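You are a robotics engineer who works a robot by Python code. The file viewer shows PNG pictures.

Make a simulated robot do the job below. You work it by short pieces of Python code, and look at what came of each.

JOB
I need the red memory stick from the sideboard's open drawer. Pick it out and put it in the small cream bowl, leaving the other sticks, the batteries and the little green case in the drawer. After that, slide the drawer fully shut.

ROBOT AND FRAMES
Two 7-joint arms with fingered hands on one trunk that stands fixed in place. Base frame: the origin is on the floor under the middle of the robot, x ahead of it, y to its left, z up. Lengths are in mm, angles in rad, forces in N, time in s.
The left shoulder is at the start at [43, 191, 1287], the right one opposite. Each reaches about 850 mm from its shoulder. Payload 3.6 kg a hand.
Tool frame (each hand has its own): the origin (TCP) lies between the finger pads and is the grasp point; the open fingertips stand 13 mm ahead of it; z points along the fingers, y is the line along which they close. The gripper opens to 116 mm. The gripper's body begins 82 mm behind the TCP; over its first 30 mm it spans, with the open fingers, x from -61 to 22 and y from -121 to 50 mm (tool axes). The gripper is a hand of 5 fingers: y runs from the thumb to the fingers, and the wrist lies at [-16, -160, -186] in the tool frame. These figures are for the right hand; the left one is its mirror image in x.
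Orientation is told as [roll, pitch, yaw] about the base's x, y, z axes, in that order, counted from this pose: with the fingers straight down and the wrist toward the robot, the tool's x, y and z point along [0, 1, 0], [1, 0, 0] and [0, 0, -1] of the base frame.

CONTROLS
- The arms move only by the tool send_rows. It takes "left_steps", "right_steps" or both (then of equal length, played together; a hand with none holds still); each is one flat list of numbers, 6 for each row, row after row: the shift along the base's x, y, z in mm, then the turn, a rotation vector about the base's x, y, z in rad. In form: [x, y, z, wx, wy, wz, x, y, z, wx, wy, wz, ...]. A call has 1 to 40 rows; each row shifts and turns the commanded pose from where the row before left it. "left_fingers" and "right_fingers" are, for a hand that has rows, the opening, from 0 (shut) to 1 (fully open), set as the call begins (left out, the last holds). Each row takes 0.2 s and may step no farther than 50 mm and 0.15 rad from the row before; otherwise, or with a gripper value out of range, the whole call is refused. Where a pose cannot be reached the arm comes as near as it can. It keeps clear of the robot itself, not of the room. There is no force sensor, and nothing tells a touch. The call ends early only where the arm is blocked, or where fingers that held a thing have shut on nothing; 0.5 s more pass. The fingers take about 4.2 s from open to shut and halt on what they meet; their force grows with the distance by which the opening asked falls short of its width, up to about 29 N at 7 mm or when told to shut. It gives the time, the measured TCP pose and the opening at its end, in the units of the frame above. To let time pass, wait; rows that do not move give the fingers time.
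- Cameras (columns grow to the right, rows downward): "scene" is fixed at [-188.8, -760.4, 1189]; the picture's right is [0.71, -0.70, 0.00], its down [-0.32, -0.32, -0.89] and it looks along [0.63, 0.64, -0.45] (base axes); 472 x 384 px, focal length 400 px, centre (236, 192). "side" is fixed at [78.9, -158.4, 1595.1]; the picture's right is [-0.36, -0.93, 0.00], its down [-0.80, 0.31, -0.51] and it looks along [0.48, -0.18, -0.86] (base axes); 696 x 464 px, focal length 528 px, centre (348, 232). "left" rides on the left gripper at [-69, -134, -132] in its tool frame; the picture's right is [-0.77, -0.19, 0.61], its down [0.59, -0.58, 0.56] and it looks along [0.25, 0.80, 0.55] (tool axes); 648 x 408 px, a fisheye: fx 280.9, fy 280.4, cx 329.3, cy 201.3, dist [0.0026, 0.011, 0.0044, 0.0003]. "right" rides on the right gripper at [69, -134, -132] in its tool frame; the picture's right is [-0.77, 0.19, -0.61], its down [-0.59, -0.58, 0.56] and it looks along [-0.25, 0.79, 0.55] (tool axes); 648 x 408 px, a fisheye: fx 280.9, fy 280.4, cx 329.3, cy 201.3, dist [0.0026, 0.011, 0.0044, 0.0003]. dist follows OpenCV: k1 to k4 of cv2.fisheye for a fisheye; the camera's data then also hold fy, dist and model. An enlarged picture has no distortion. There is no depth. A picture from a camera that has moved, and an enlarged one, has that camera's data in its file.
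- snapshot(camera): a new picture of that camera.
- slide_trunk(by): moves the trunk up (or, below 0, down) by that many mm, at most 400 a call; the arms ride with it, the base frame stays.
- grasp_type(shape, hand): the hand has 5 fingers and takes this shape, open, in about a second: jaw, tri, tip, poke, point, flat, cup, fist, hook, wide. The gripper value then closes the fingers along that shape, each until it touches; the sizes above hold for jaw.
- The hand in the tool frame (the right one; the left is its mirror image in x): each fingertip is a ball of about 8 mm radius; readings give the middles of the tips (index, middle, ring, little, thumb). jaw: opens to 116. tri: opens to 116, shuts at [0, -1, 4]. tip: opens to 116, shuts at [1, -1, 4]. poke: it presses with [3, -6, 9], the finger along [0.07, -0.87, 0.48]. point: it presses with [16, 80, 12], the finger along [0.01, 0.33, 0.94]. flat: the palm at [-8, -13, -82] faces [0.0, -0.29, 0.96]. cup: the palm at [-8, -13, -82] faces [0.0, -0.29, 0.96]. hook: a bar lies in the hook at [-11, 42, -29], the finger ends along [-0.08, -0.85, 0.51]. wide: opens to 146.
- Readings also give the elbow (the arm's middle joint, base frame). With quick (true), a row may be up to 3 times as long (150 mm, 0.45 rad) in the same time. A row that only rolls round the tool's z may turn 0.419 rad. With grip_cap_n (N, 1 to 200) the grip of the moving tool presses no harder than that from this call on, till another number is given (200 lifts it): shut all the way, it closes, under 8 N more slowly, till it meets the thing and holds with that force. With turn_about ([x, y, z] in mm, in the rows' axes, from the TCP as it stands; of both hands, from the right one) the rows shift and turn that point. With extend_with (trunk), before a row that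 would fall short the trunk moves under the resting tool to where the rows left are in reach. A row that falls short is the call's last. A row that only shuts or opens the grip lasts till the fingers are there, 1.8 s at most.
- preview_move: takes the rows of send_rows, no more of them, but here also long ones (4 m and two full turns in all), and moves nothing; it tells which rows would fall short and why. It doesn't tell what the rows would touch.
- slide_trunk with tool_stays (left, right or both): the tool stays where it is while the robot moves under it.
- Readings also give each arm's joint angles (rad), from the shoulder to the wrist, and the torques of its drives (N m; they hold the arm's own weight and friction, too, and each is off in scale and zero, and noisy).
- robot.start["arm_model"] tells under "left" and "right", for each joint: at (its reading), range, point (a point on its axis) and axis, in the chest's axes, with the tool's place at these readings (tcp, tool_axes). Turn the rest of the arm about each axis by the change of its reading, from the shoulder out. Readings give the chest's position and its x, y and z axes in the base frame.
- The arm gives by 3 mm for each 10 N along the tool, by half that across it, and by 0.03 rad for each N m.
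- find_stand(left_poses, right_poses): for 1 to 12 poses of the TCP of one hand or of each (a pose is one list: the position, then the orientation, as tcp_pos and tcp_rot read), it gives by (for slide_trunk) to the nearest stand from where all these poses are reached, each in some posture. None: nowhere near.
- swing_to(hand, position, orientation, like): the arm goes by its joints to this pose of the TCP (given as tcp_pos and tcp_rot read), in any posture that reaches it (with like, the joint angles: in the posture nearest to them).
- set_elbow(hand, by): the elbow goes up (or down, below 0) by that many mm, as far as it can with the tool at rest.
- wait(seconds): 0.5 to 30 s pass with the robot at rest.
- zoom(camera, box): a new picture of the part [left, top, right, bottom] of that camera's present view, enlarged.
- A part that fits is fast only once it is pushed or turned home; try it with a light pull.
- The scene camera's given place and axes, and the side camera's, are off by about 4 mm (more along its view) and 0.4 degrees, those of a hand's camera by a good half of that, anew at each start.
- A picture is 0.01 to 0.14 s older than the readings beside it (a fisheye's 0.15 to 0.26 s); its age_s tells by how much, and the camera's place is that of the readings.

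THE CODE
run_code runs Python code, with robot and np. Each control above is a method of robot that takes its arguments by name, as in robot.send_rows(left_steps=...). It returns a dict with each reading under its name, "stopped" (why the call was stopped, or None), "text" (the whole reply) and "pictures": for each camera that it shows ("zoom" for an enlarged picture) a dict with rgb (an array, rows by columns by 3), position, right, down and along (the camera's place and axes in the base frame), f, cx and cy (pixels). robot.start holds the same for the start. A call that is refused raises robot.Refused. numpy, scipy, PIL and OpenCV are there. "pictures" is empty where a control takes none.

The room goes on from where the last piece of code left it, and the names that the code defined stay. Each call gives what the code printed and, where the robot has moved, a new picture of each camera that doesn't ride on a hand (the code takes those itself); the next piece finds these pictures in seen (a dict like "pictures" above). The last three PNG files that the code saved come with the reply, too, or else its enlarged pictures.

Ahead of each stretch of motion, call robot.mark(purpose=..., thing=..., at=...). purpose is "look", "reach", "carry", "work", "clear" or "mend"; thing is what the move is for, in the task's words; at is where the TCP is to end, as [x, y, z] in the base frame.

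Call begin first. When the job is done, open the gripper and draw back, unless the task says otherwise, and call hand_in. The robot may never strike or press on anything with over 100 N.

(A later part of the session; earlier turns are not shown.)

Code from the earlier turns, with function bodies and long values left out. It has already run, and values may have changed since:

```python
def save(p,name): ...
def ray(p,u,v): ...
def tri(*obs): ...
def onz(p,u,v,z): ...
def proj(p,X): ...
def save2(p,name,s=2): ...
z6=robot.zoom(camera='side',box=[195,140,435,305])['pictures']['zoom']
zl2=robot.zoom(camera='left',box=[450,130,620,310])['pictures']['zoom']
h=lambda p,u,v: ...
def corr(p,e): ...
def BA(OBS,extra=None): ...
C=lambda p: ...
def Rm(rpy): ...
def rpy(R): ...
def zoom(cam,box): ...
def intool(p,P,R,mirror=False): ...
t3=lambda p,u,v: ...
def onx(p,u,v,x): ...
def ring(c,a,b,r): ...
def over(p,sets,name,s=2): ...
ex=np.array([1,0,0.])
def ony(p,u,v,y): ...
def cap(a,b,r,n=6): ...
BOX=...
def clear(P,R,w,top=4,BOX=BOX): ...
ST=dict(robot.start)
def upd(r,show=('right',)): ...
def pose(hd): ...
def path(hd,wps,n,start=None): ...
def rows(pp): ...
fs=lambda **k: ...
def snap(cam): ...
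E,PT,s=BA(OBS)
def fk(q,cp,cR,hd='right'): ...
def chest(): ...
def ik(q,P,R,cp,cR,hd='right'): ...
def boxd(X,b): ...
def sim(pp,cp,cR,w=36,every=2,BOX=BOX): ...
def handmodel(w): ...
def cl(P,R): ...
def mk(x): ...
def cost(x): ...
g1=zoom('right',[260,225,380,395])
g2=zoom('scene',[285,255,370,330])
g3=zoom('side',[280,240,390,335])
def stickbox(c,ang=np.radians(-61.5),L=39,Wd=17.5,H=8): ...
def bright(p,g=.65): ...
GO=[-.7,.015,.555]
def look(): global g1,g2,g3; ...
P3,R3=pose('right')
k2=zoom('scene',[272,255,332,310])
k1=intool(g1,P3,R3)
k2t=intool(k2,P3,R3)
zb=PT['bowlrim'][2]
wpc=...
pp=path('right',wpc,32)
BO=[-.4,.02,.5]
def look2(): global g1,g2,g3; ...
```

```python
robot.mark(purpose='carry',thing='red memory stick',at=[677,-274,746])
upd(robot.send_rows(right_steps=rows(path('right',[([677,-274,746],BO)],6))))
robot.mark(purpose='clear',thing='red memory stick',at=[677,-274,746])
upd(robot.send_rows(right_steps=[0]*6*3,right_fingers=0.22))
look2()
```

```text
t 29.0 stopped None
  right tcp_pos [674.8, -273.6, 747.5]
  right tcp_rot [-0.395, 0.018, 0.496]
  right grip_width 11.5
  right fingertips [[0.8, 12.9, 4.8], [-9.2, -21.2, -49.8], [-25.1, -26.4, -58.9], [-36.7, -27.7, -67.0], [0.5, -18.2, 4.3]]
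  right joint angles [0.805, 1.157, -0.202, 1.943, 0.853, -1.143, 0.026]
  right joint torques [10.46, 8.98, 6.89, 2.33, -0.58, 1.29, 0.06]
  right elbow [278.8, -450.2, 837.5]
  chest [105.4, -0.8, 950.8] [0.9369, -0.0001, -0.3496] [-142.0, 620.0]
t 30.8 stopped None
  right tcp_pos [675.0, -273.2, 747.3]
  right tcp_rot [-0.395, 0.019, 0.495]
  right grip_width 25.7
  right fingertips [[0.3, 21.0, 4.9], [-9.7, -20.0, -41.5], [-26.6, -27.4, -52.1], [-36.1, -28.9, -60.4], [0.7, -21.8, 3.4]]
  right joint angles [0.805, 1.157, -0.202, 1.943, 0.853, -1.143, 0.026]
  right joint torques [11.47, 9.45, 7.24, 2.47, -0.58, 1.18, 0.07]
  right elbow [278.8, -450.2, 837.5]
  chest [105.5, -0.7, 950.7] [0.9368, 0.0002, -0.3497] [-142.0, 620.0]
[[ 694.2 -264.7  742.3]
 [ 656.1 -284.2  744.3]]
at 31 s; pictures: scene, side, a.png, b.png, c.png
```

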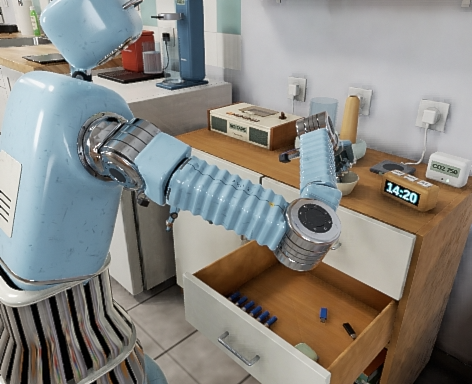

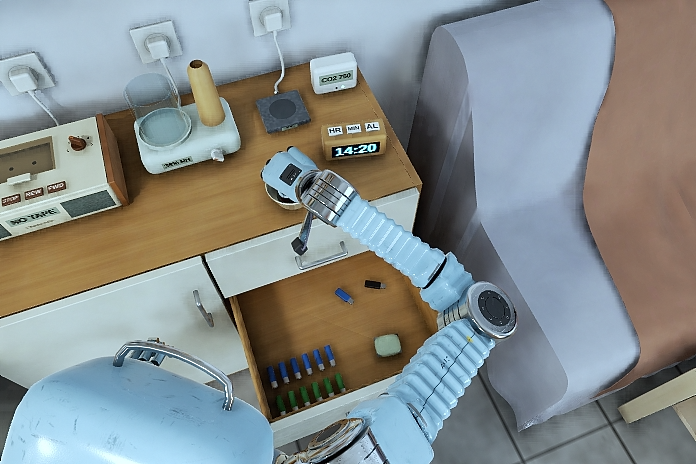

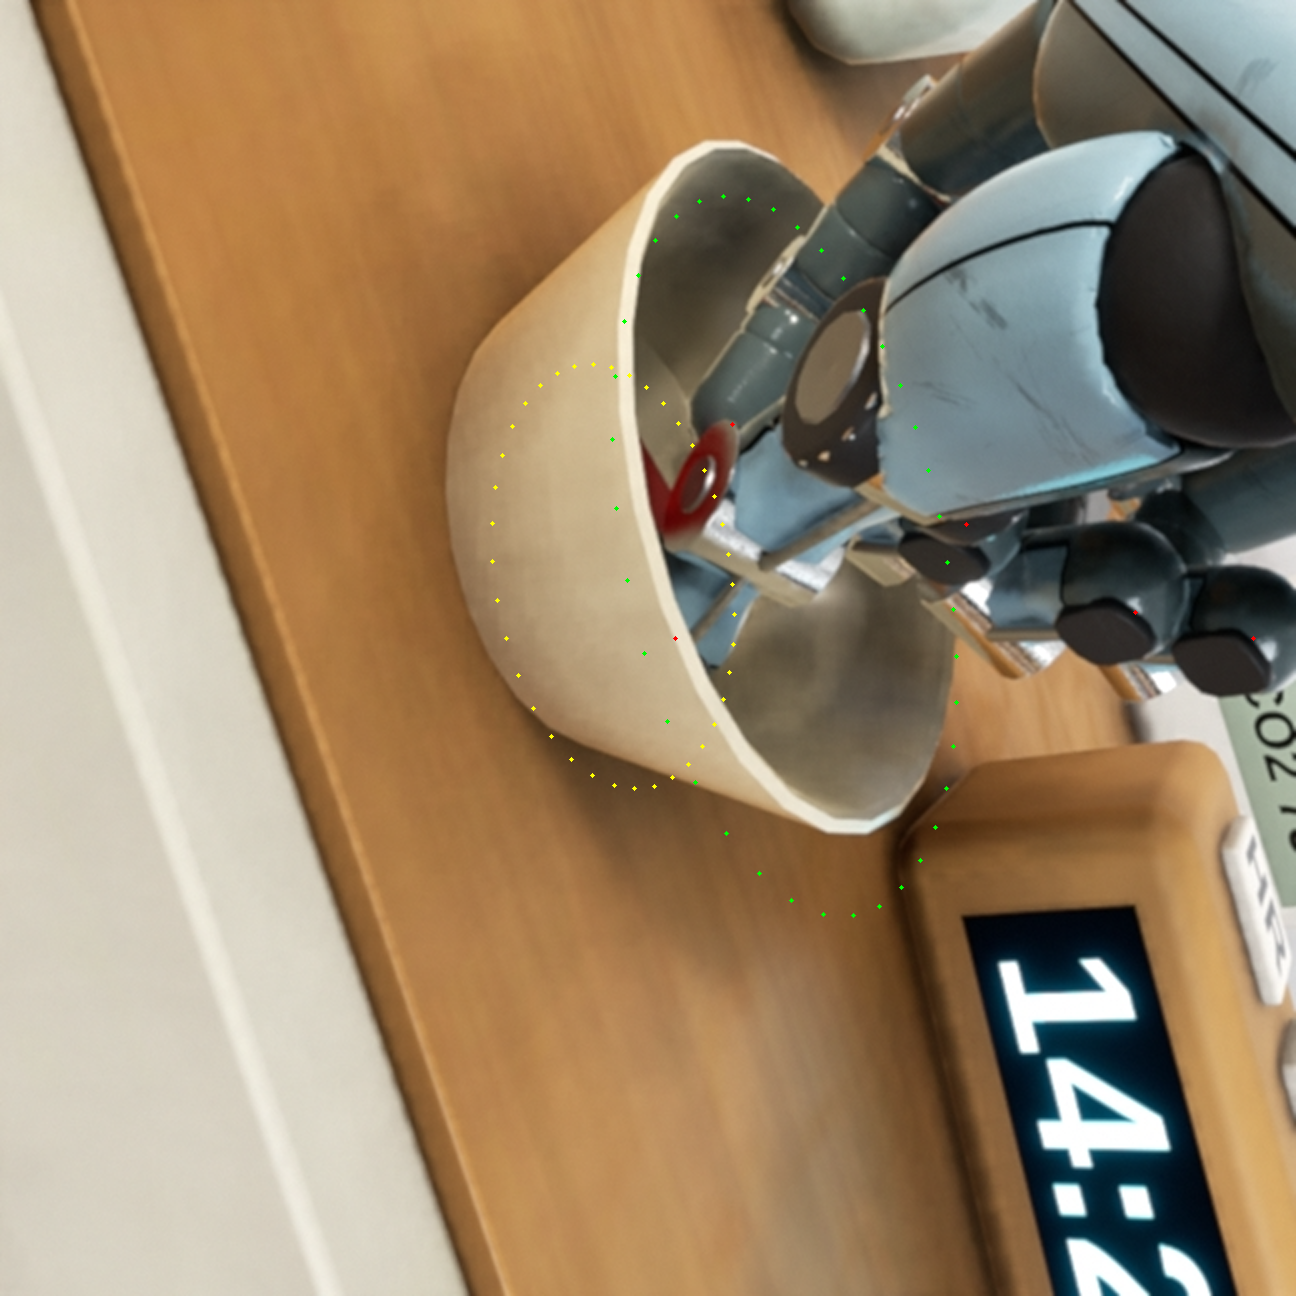

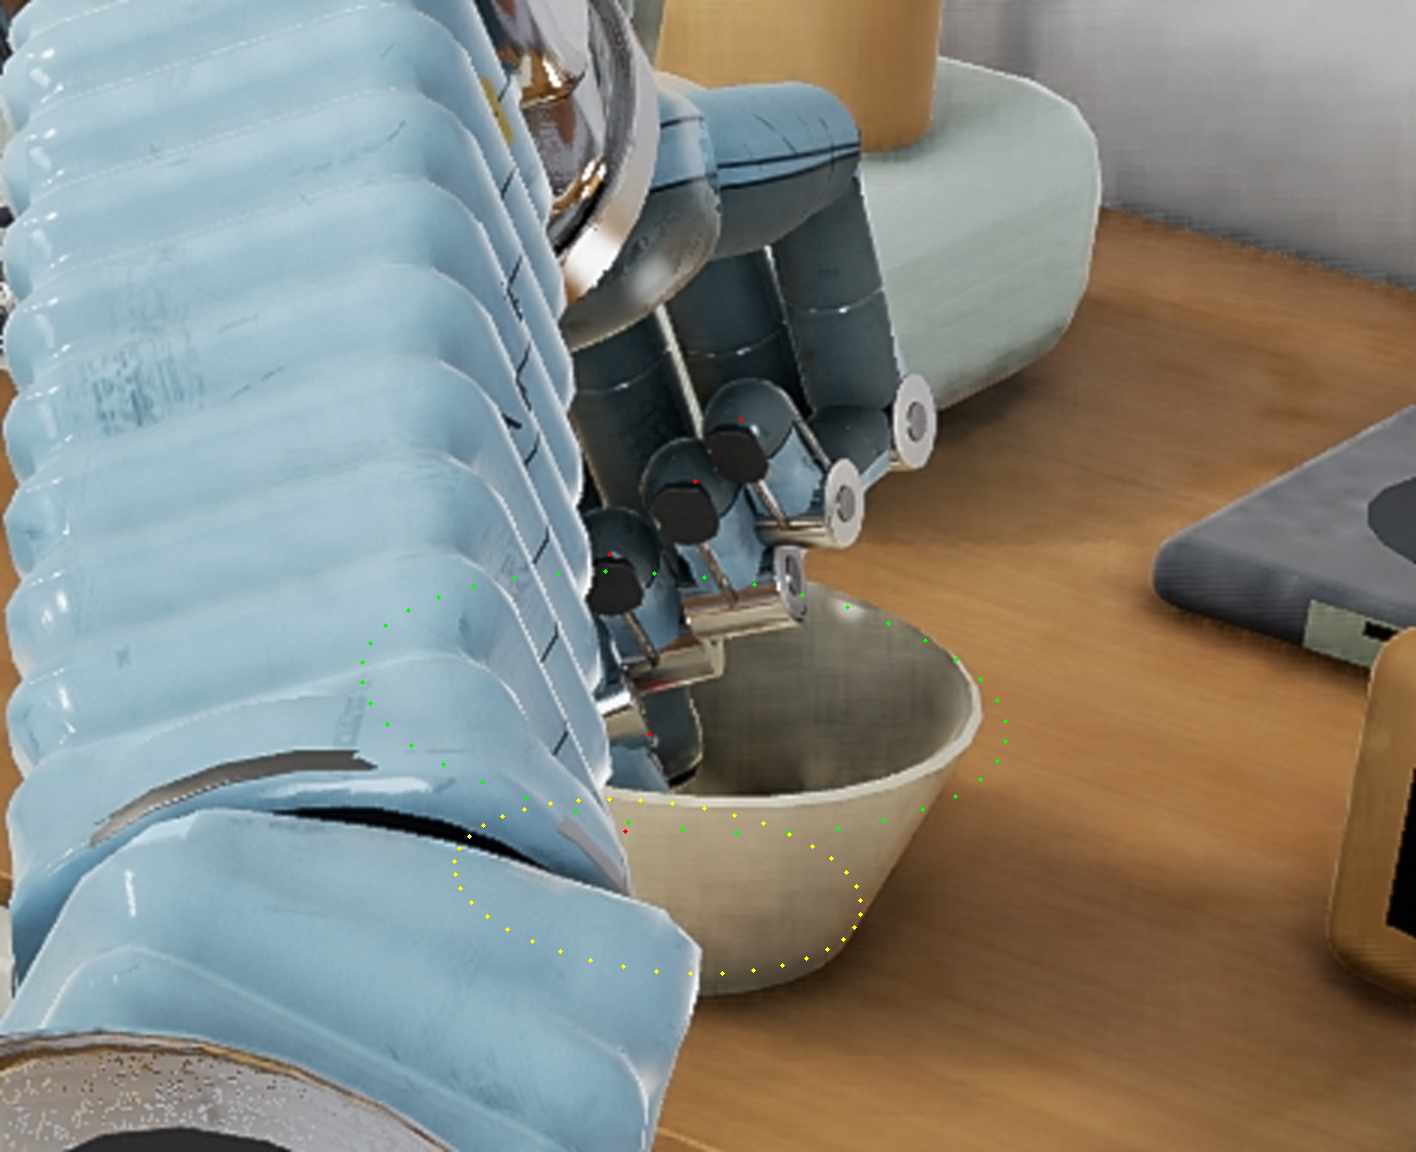

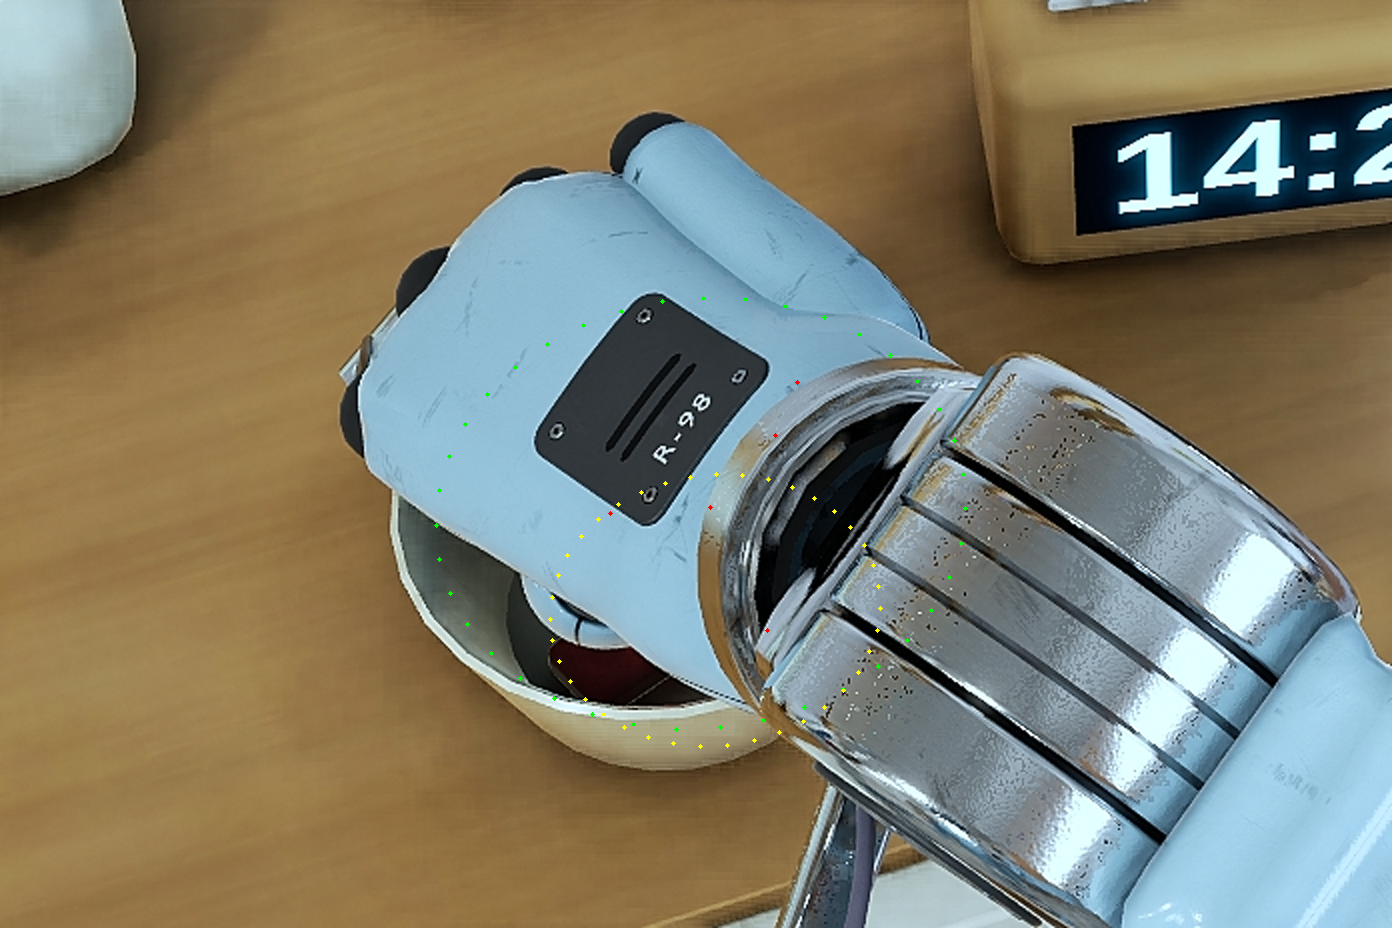

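```python
PO=[-.05,0,.05]
w1=[([674,-272,782],BO),([620,-305,792],[-.35,.03,.45]),([520,-350,715],[-.28,.05,.35])]
w2=[([410,-375,610],[-.18,.05,.25]),([285,-372,560],[-.1,0,.15]),([215,-335,490],PO),([215,-292,387],PO)]
pp=path('right',w1+w2,39)
BOX2=dict(BOX,lhandle=([265,-348,451],[298,-240,463]))
sim(pp,*chest(),w=20,BOX=BOX2)
print(robot.preview_move(right_steps=rows(pp)+[322,0,0,0,0,0])['text'])
```

```text
[ 675. -273.  747.] [ 0.8   1.16 -0.2   1.95  0.85 -1.15  0.03] elb [ 281. -450.  838.] fore 255 [(14.6, 'thumb', 'upper'), (15.3, 'index', 'upper')]
[ 675. -272.  764.] [ 0.83  1.17 -0.19  1.95  0.88 -1.18  0.03] elb [ 286. -450.  846.] fore 263 [(31.5, 'thumb', 'upper'), (32.2, 'index', 'upper')]
[ 674. -272.  782.] [ 0.87  1.19 -0.18  1.96  0.91 -1.21  0.03] elb [ 290. -451.  855.] fore 272 [(49.0, 'thumb', 'upper'), (49.6, 'index', 'upper')]
[ 659. -281.  788.] [ 0.82  1.23 -0.13  2.    0.95 -1.22  0.05] elb [ 277. -460.  861.] fore 279 [(55.6, 'thumb', 'upper'), (56.1, 'index', 'upper')]
[ 625. -302.  792.] [ 0.65  1.31  0.02  2.08  1.03 -1.21  0.09] elb [ 241. -479.  873.] fore 294 [(59.3, 'thumb', 'upper'), (59.6, 'index', 'upper')]
[ 594. -319.  784.] [ 0.46  1.34  0.18  2.15  1.06 -1.19  0.11] elb [ 207. -489.  873.] fore 302 [(51.4, 'index', 'upper'), (54.7, 'thumb', 'upper')]
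[ 561. -334.  756.] [ 0.24  1.29  0.33  2.22  1.03 -1.16  0.11] elb [ 166. -492.  856.] fore 299 [(29.4, 'index', 'upper'), (53.8, 'thumb', 'upper')]
[ 526. -348.  720.] [ 0.04  1.18  0.42  2.28  0.97 -1.13  0.09] elb [ 121. -486.  832.] fore 289 [(34.8, 'index', 'upper'), (56.2, 'others', 'upper')]
[ 490. -360.  685.] [-0.12  1.06  0.48  2.33  0.93 -1.07  0.04] elb [  72. -473.  813.] fore 276 [(58.1, 'index', 'upper'), (73.2, 'index', 'uhandle')]
[ 454. -370.  646.] [-0.27  0.94  0.49  2.34  0.9  -0.97 -0.03] elb [  24. -452.  800.] fore 253 [(78.6, 'index', 'uhandle'), (92.9, 'index', 'upper')]
[ 414. -375.  612.] [-0.4   0.82  0.49  2.34  0.88 -0.86 -0.11] elb [ -24. -427.  796.] fore 225 [(97.8, 'thumb', 'front'), (100.0, 'thumb', 'front2')]
[ 365. -375.  591.] [-0.57  0.71  0.49  2.37  0.9  -0.72 -0.2 ] elb [ -76. -396.  809.] fore 214 [(49.4, 'thumb', 'front'), (55.7, 'thumb', 'front2')]
[ 314. -373.  574.] [-0.75  0.63  0.46  2.36  0.99 -0.53 -0.34] elb [-121. -367.  840.] fore 219 [(22.9, 'thumb', 'front'), (27.4, 'index', 'front')]
[ 272. -370.  552.] [-0.87  0.6   0.37  2.32  1.08 -0.35 -0.47] elb [-143. -351.  868.] fore 227 [(4.2, 'index', 'front'), (14.0, 'index', 'front2')]
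[ 233. -354.  523.] [-0.94  0.56  0.24  2.26  1.11 -0.19 -0.57] elb [-157. -333.  881.] fore 237 [(19.2, 'index', 'front'), (23.4, 'index', 'front2')]
[ 215. -336.  492.] [-0.92  0.52  0.12  2.2   1.09 -0.11 -0.62] elb [-160. -320.  870.] fore 235 [(26.2, 'index', 'front'), (27.2, 'index', 'front2')]
[ 215. -322.  462.] [-0.85  0.48  0.06  2.12  1.05 -0.09 -0.66] elb [-155. -311.  846.] fore 221 [(12.1, 'index', 'lhandle'), (26.3, 'index', 'front')]
[ 215. -311.  434.] [-0.8   0.46 -0.01  2.04  1.03 -0.04 -0.68] elb [-148. -307.  826.] fore 210 [(0.6, 'index', 'lhandle'), (23.0, 'others', 'lhandle')]
[ 215. -301.  410.] [-0.74  0.45 -0.06  1.97  1.02  0.   -0.7 ] elb [-141. -306.  810.] fore 204 [(-5.7, 'index', 'lhandle'), (20.4, 'others', 'lhandle')]
[ 215. -294.  393.] [-0.7   0.44 -0.1   1.91  1.01  0.04 -0.7 ] elb [-134. -306.  799.] fore 200 [(5.0, 'index', 'lhandle'), (19.1, 'others', 'lhandle')]
[ 215. -292.  387.] [-0.69  0.44 -0.12  1.89  1.01  0.05 -0.71] elb [-132. -306.  795.] fore 199 [(7.4, 'index', 'lhandle'), (19.0, 'others', 'lhandle')]
every row is in reach
right fingertips at the last pose, as now bent (base frame): [[558.0, -292.0, 381.0], [518.0, -301.0, 428.0], [512.0, -317.0, 439.0], [510.0, -328.0, 448.0], [515.0, -293.0, 382.0]]
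at 31 s; pictures: scene, side
```

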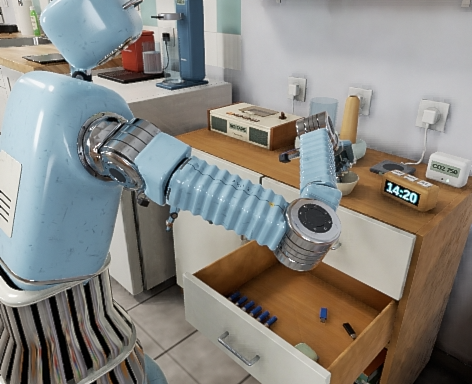

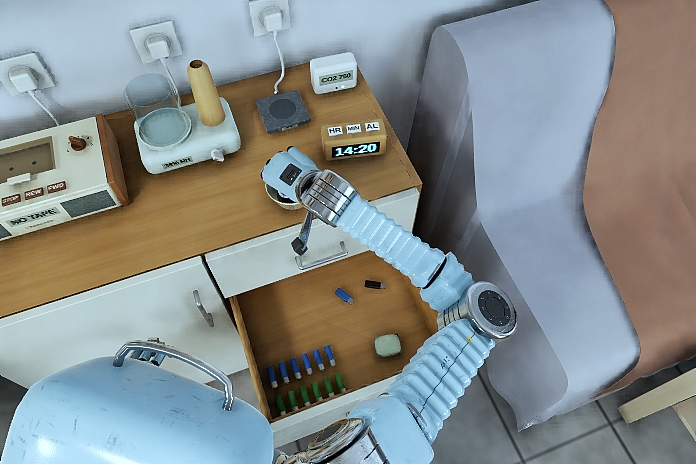

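```python
robot.mark(purpose='clear',thing='small cream bowl',at=[610,-310,790])
r=upd(robot.send_rows(right_steps=rows(path('right',[([674,-272,782],BO),([610,-310,790],[-.35,.03,.45])],9))))
robot.mark(purpose='reach',thing='open drawer',at=[215,-290,387])
r=upd(robot.grasp_type(shape='fist',hand='right'))
w2=[([520,-350,715],[-.28,.05,.35]),([410,-372,610],[-.18,.05,.25]),([285,-368,558],[-.1,0,.15]),([213,-335,490],PO),([215,-290,387],PO)]
rw=rows(path('right',w2,24));pv=robot.preview_move(right_steps=rw);print(pv['text'])
if 'every row' in pv['text']: upd(robot.send_rows(right_steps=rw,grip_cap_n=200))
save2(snap('right'),'a.png');save2(zoom('side',[255,145,335,225]),'b.png')
```

```text
t 33.2 stopped None
  right tcp_pos [608.9, -308.2, 789.0]
  right tcp_rot [-0.354, 0.029, 0.452]
  right grip_width 27.0
  right fingertips [[0.3, 21.0, 4.9], [-9.7, -20.1, -41.5], [-26.6, -27.4, -52.1], [-36.1, -28.9, -60.4], [1.2, -22.4, 2.8]]
  right joint angles [0.562, 1.321, 0.105, 2.117, 1.044, -1.208, 0.084]
  right joint torques [8.66, 11.09, 6.84, 1.17, -0.56, 1.07, 0.1]
  right elbow [224.6, -483.7, 869.9]
  chest [105.4, -0.7, 950.7] [0.9369, 0.0001, -0.3497] [-142.0, 620.0]
t 34.8 stopped None
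  right tcp_pos [608.9, -308.4, 789.0]
  right tcp_rot [-0.354, 0.029, 0.45]
  right grip_width 0.0
  right fingertips [[3.9, -26.1, -45.4], [-11.1, -27.4, -50.8], [-25.7, -32.3, -52.2], [-38.4, -32.2, -60.9], [24.5, 21.3, -29.6]]
  right joint angles [0.564, 1.321, 0.105, 2.117, 1.044, -1.21, 0.086]
  right joint torques [7.93, 10.13, 7.06, 1.24, -0.65, 1.2, 0.04]
  right elbow [224.6, -483.7, 869.9]
  chest [105.4, -0.8, 950.7] [0.9368, 0.0, -0.3497] [-142.0, 620.0]
every row is in reach
right fingertips at the last pose, as now bent (base frame): [[190.0, -287.0, 433.0], [190.0, -302.0, 439.0], [186.0, -317.0, 440.0], [187.0, -328.0, 450.0], [236.0, -265.0, 416.0]]
t 40.1 stopped None
  right tcp_pos [215.9, -291.4, 388.0]
  right tcp_rot [-0.051, -0.001, 0.053]
  right grip_width 108.0
  right fingertips [[0.8, -20.6, -62.8], [-12.3, -27.2, -53.6], [-26.6, -32.4, -58.5], [-38.4, -31.5, -66.0], [24.9, 11.9, -21.8]]
  right joint angles [-0.693, 0.436, -0.108, 1.895, 0.97, 0.044, -0.67]
  right joint torques [-8.01, 3.17, 2.09, 5.38, -0.04, 0.98, 0.01]
  right elbow [-131.0, -305.6, 793.7]
  chest [105.3, -0.7, 949.2] [0.9365, 0.0, -0.3506] [-142.0, 620.0]
at 40 s; pictures: scene, side, a.png, b.png
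```

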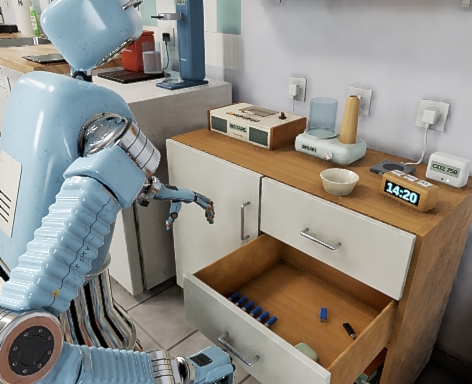

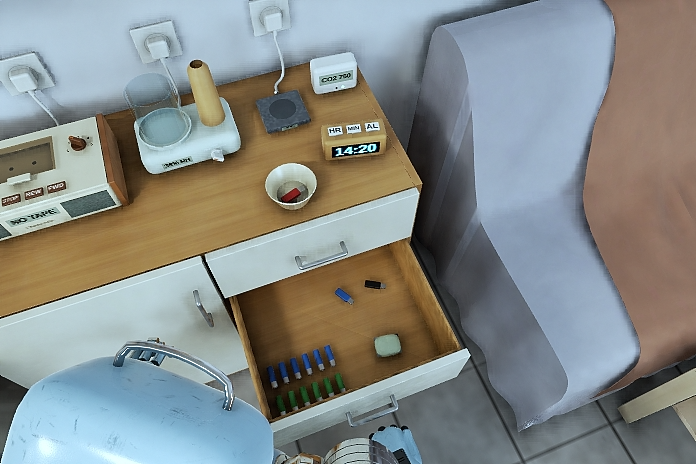

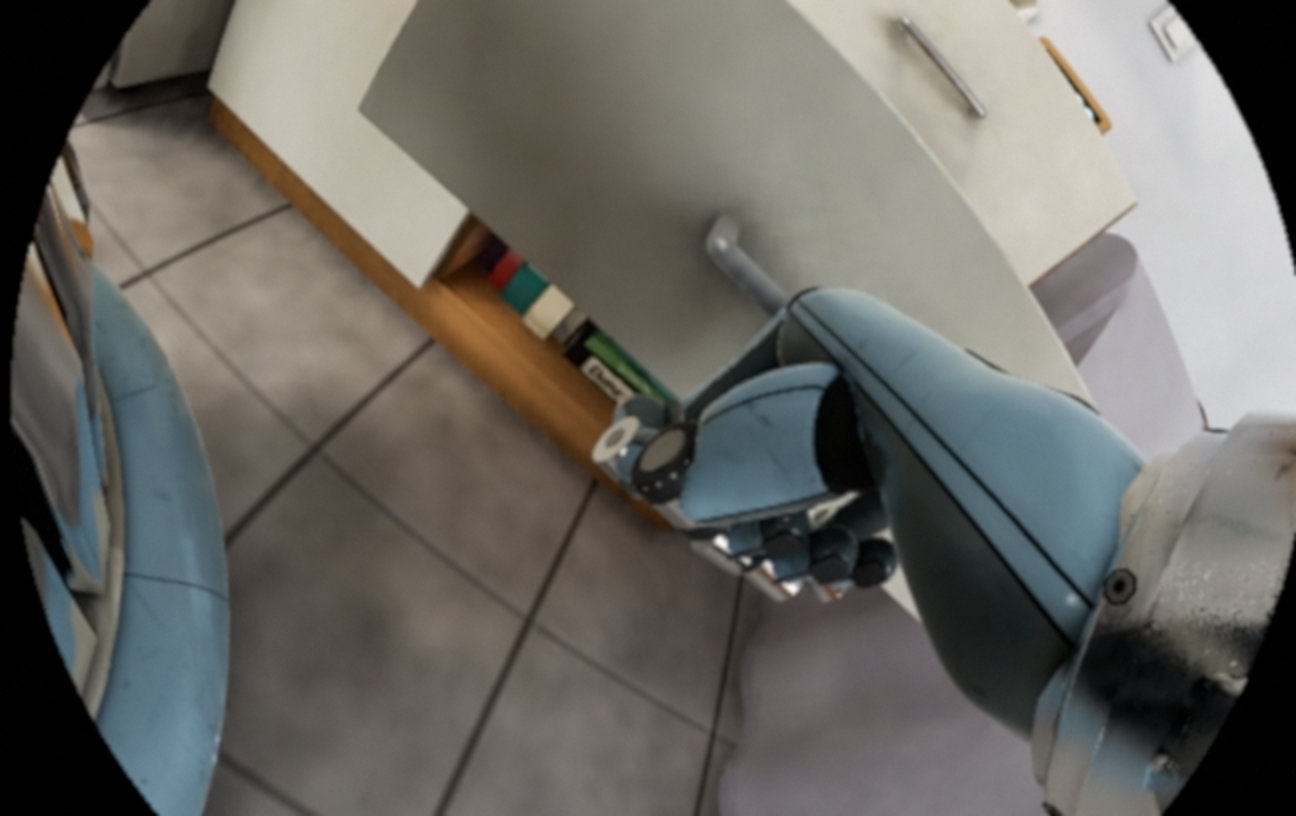

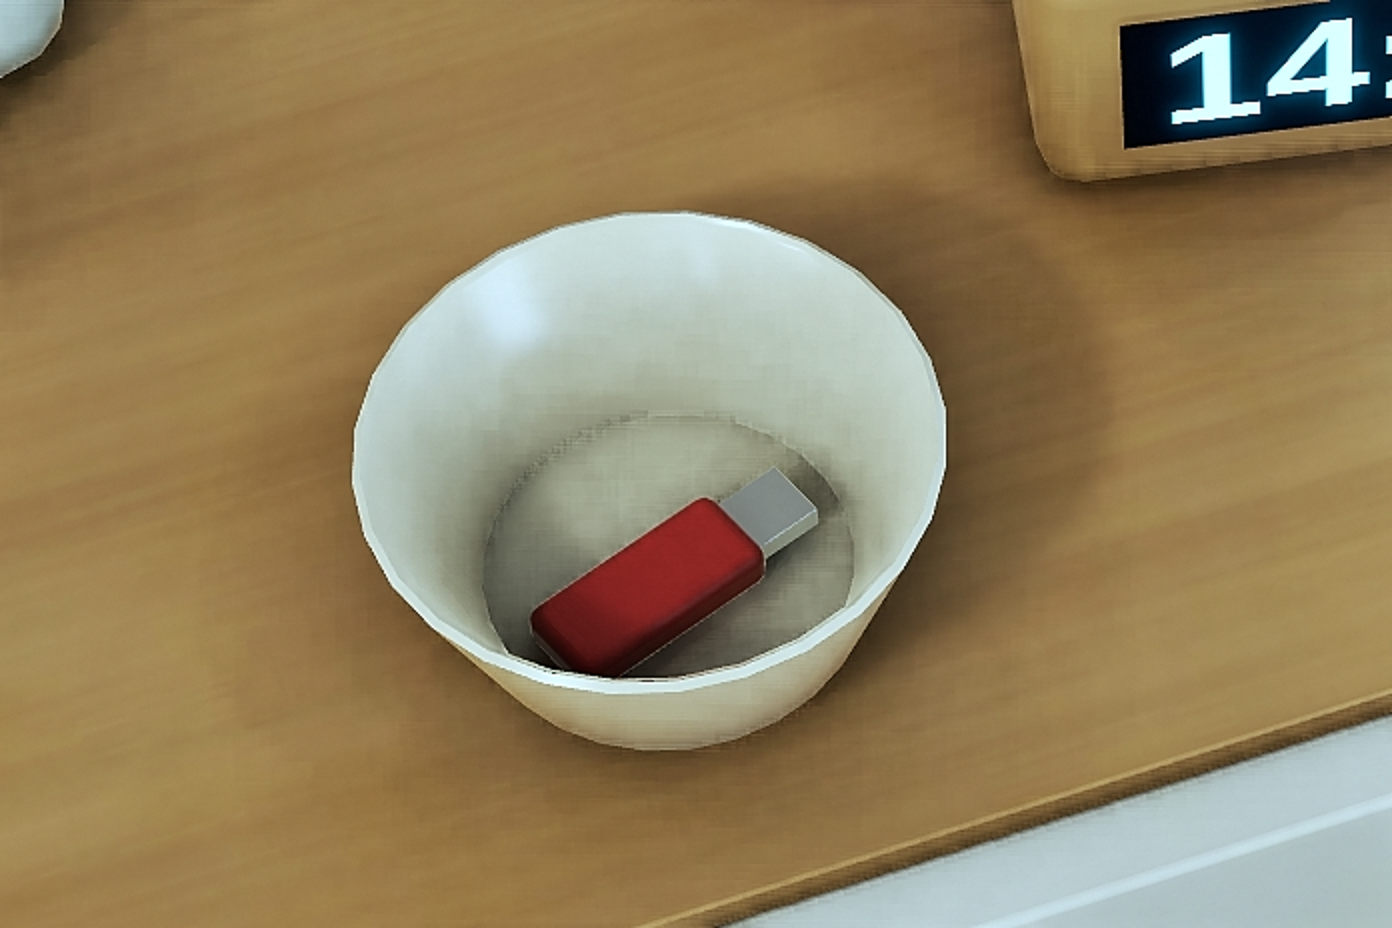

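```python
robot.mark(purpose='work',thing='drawer',at=[526,-290,388])
upd(robot.send_rows(right_steps=rows(path('right',[([526,-290,388],PO)],26))))
def look3():
    global g1,g2,g3
    g1=zoom('side',[215,225,430,365]);g2=zoom('scene',[365,265,425,335]);g3=zoom('left',[330,50,480,190])
    save2(g1,'a.png');save2(g2,'b.png',3);save2(g3,'c.png')
look3()
```

```text
t 45.7 stopped None
  right tcp_pos [524.6, -289.4, 386.5]
  right tcp_rot [-0.052, -0.008, 0.052]
  right grip_width 108.0
  right fingertips [[3.4, -20.3, -63.1], [-9.6, -27.8, -54.0], [-26.6, -32.4, -58.5], [-38.4, -31.5, -66.0], [25.1, 14.4, -23.1]]
  right joint angles [0.12, 0.251, 0.14, 1.634, 0.393, -0.585, -0.234]
  right joint torques [5.97, 4.06, 2.4, 8.11, 0.08, 1.83, 0.1]
  right elbow [84.8, -273.0, 641.7]
  chest [104.1, 0.4, 950.5] [0.9368, 0.0003, -0.3497] [-142.0, 620.0]
at 46 s; pictures: scene, side, a.png, b.png, c.png
```

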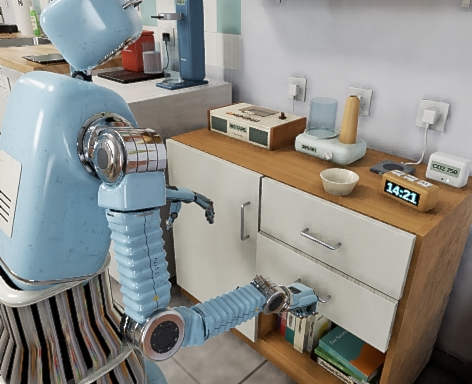

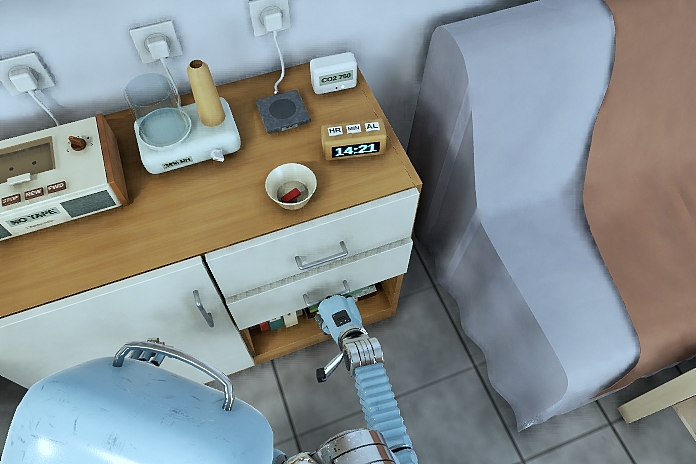

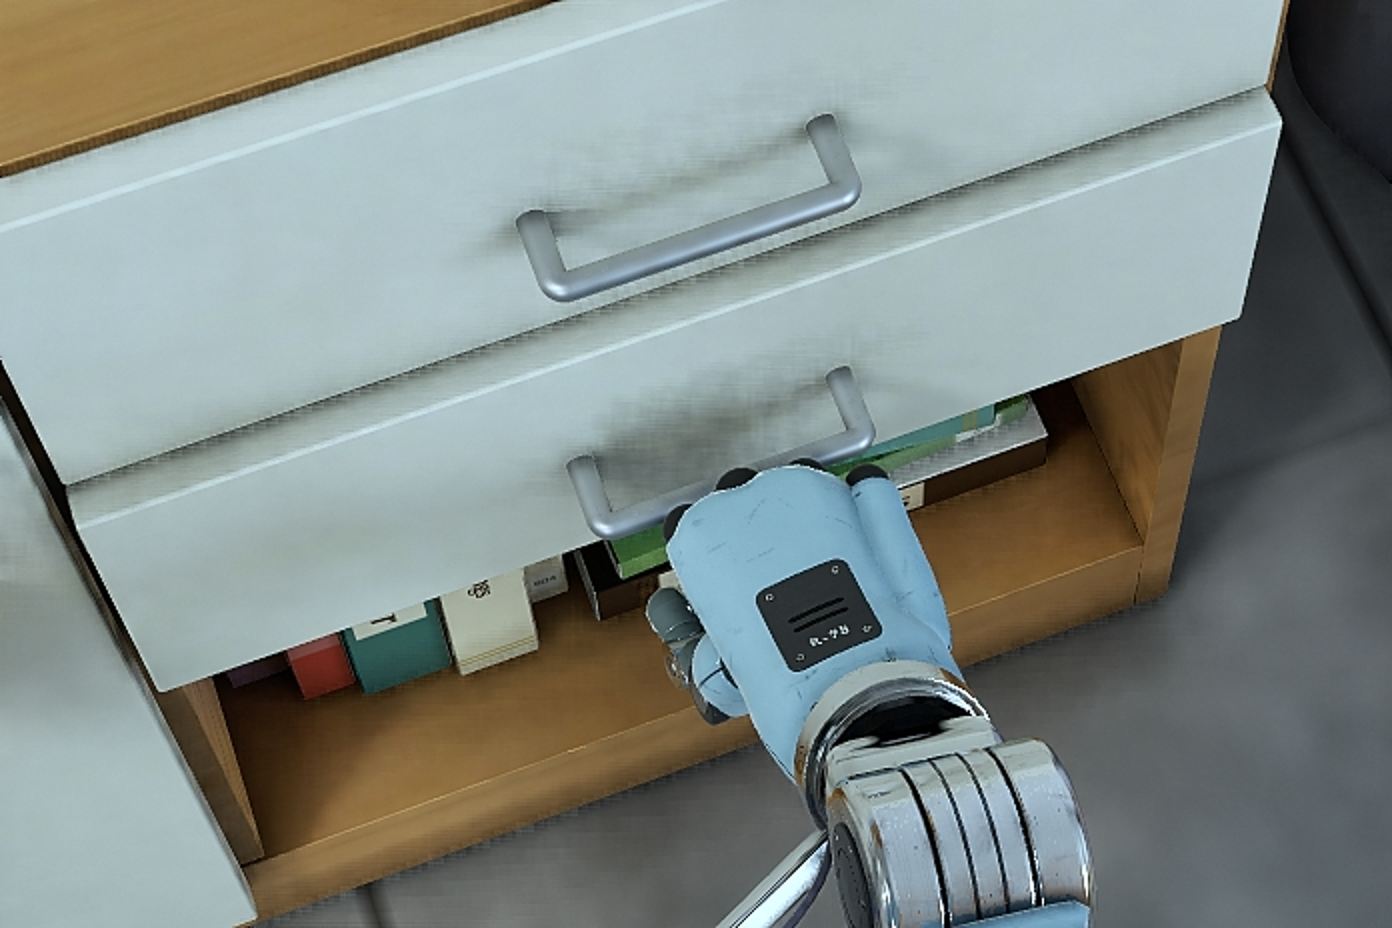

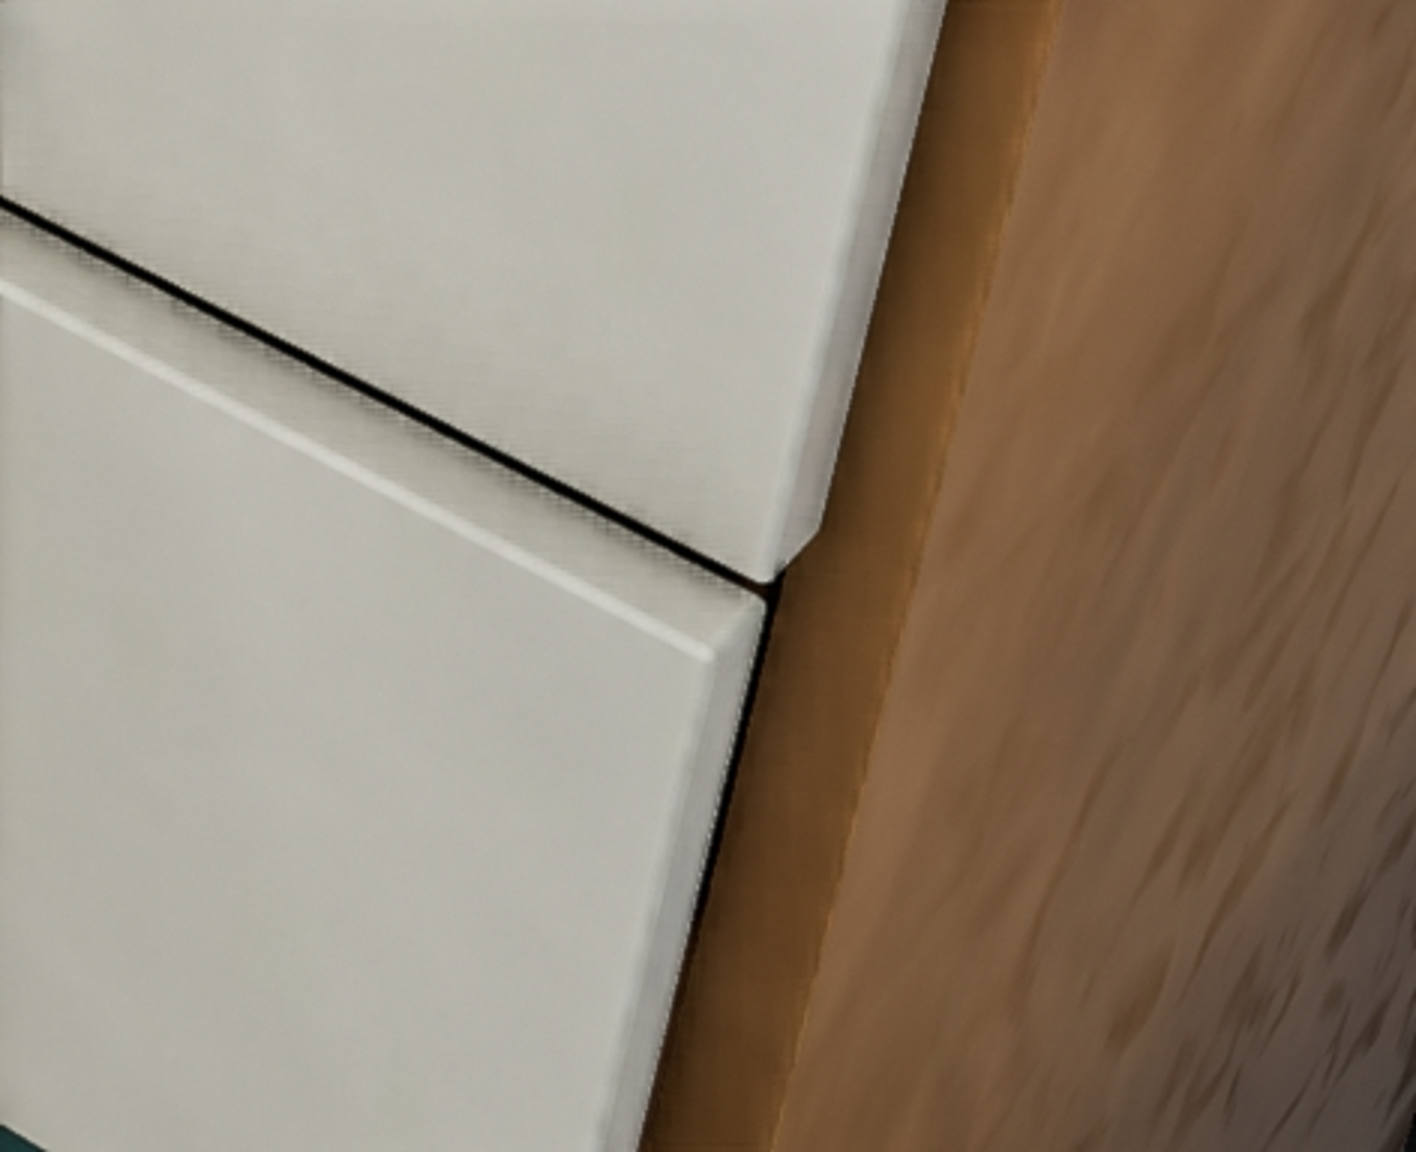

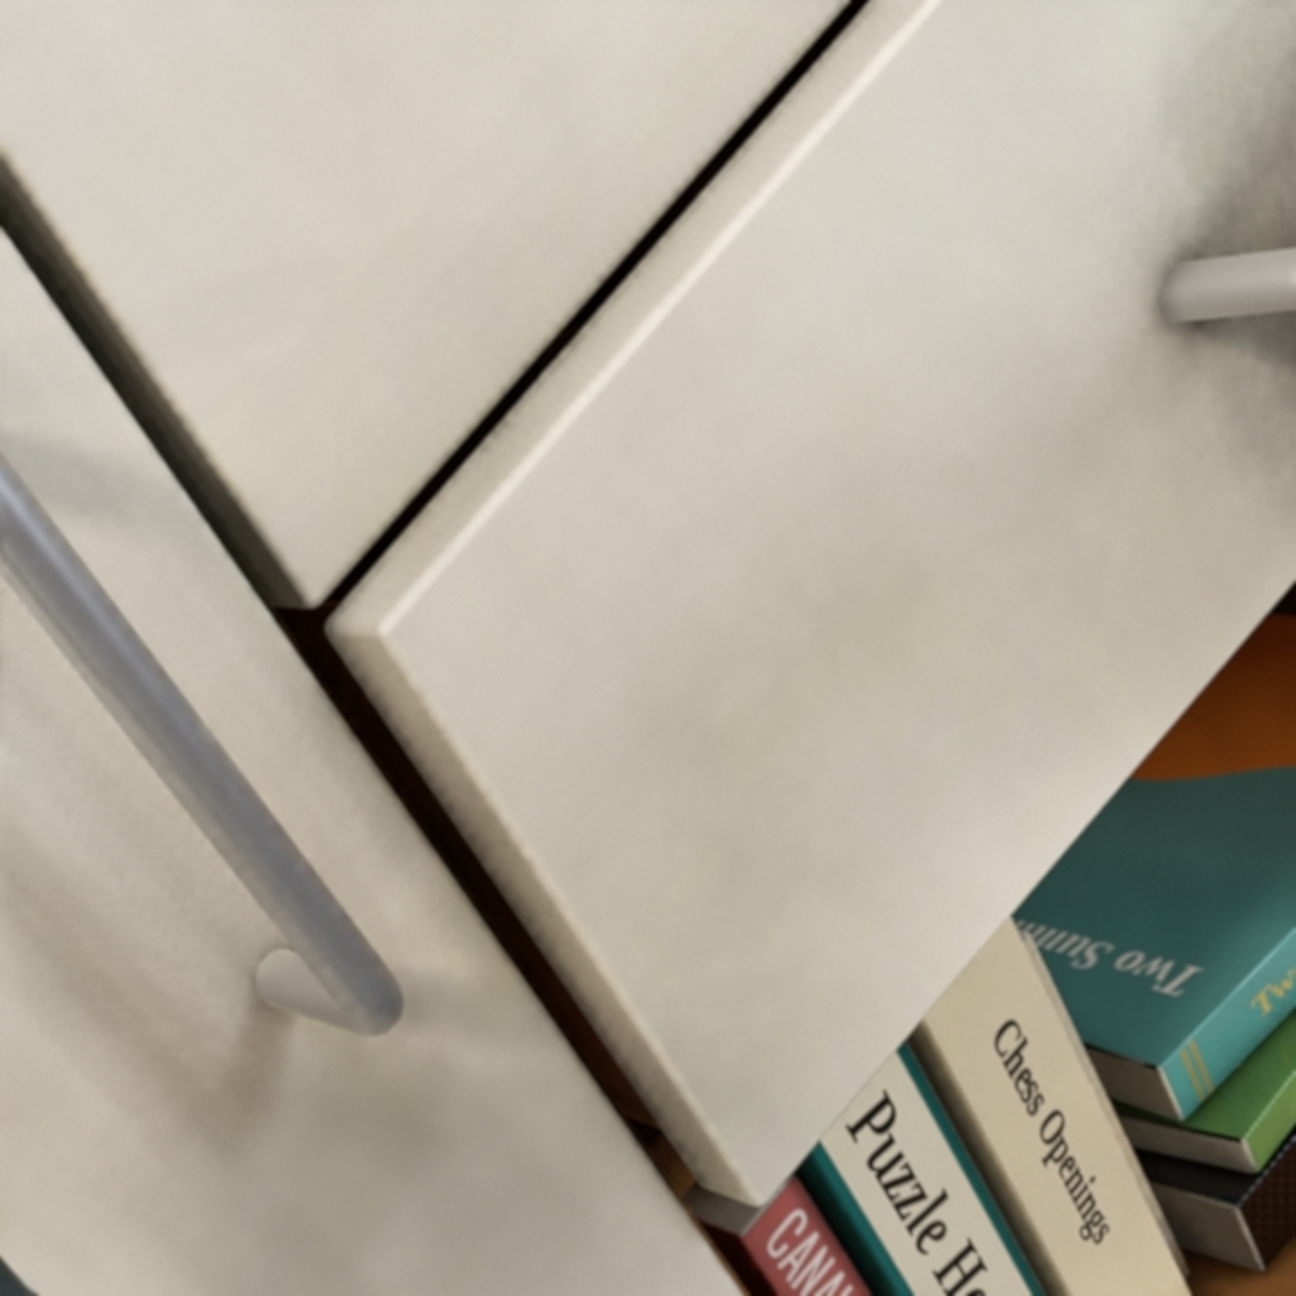

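```python
a=ony(C(g2),708/3,657/3,-515);b=ony(C(g2),766/3,583/3,-515);gap=b[0]-a[0];print(a,b,gap)
P,R=pose('right');T=P+[min(gap,19)+3,0,0]
robot.mark(purpose='work',thing='drawer',at=[float(v) for v in T])
upd(robot.send_rows(right_steps=rows(path('right',[(T,R)],6))))
look3()
```

```text
[ 580.3 -515.   538.9] [ 597.2 -515.   541.9] 16.90000000000009
t 47.4 stopped None
  right tcp_pos [542.0, -289.5, 386.0]
  right tcp_rot [-0.059, -0.028, 0.051]
  right grip_width 108.0
  right fingertips [[3.4, -20.3, -63.1], [-9.8, -27.2, -54.4], [-26.6, -32.4, -58.5], [-38.4, -31.5, -66.0], [25.1, 14.4, -23.1]]
  right joint angles [0.162, 0.255, 0.138, 1.583, 0.389, -0.553, -0.237]
  right joint torques [13.03, 5.68, 3.74, 10.14, 0.01, 3.48, 0.24]
  right elbow [99.0, -274.8, 639.6]
  chest [104.3, 0.0, 949.7] [0.9371, -0.0011, -0.3491] [-142.0, 620.0]
at 47 s; pictures: scene, side, a.png, b.png, c.png
```

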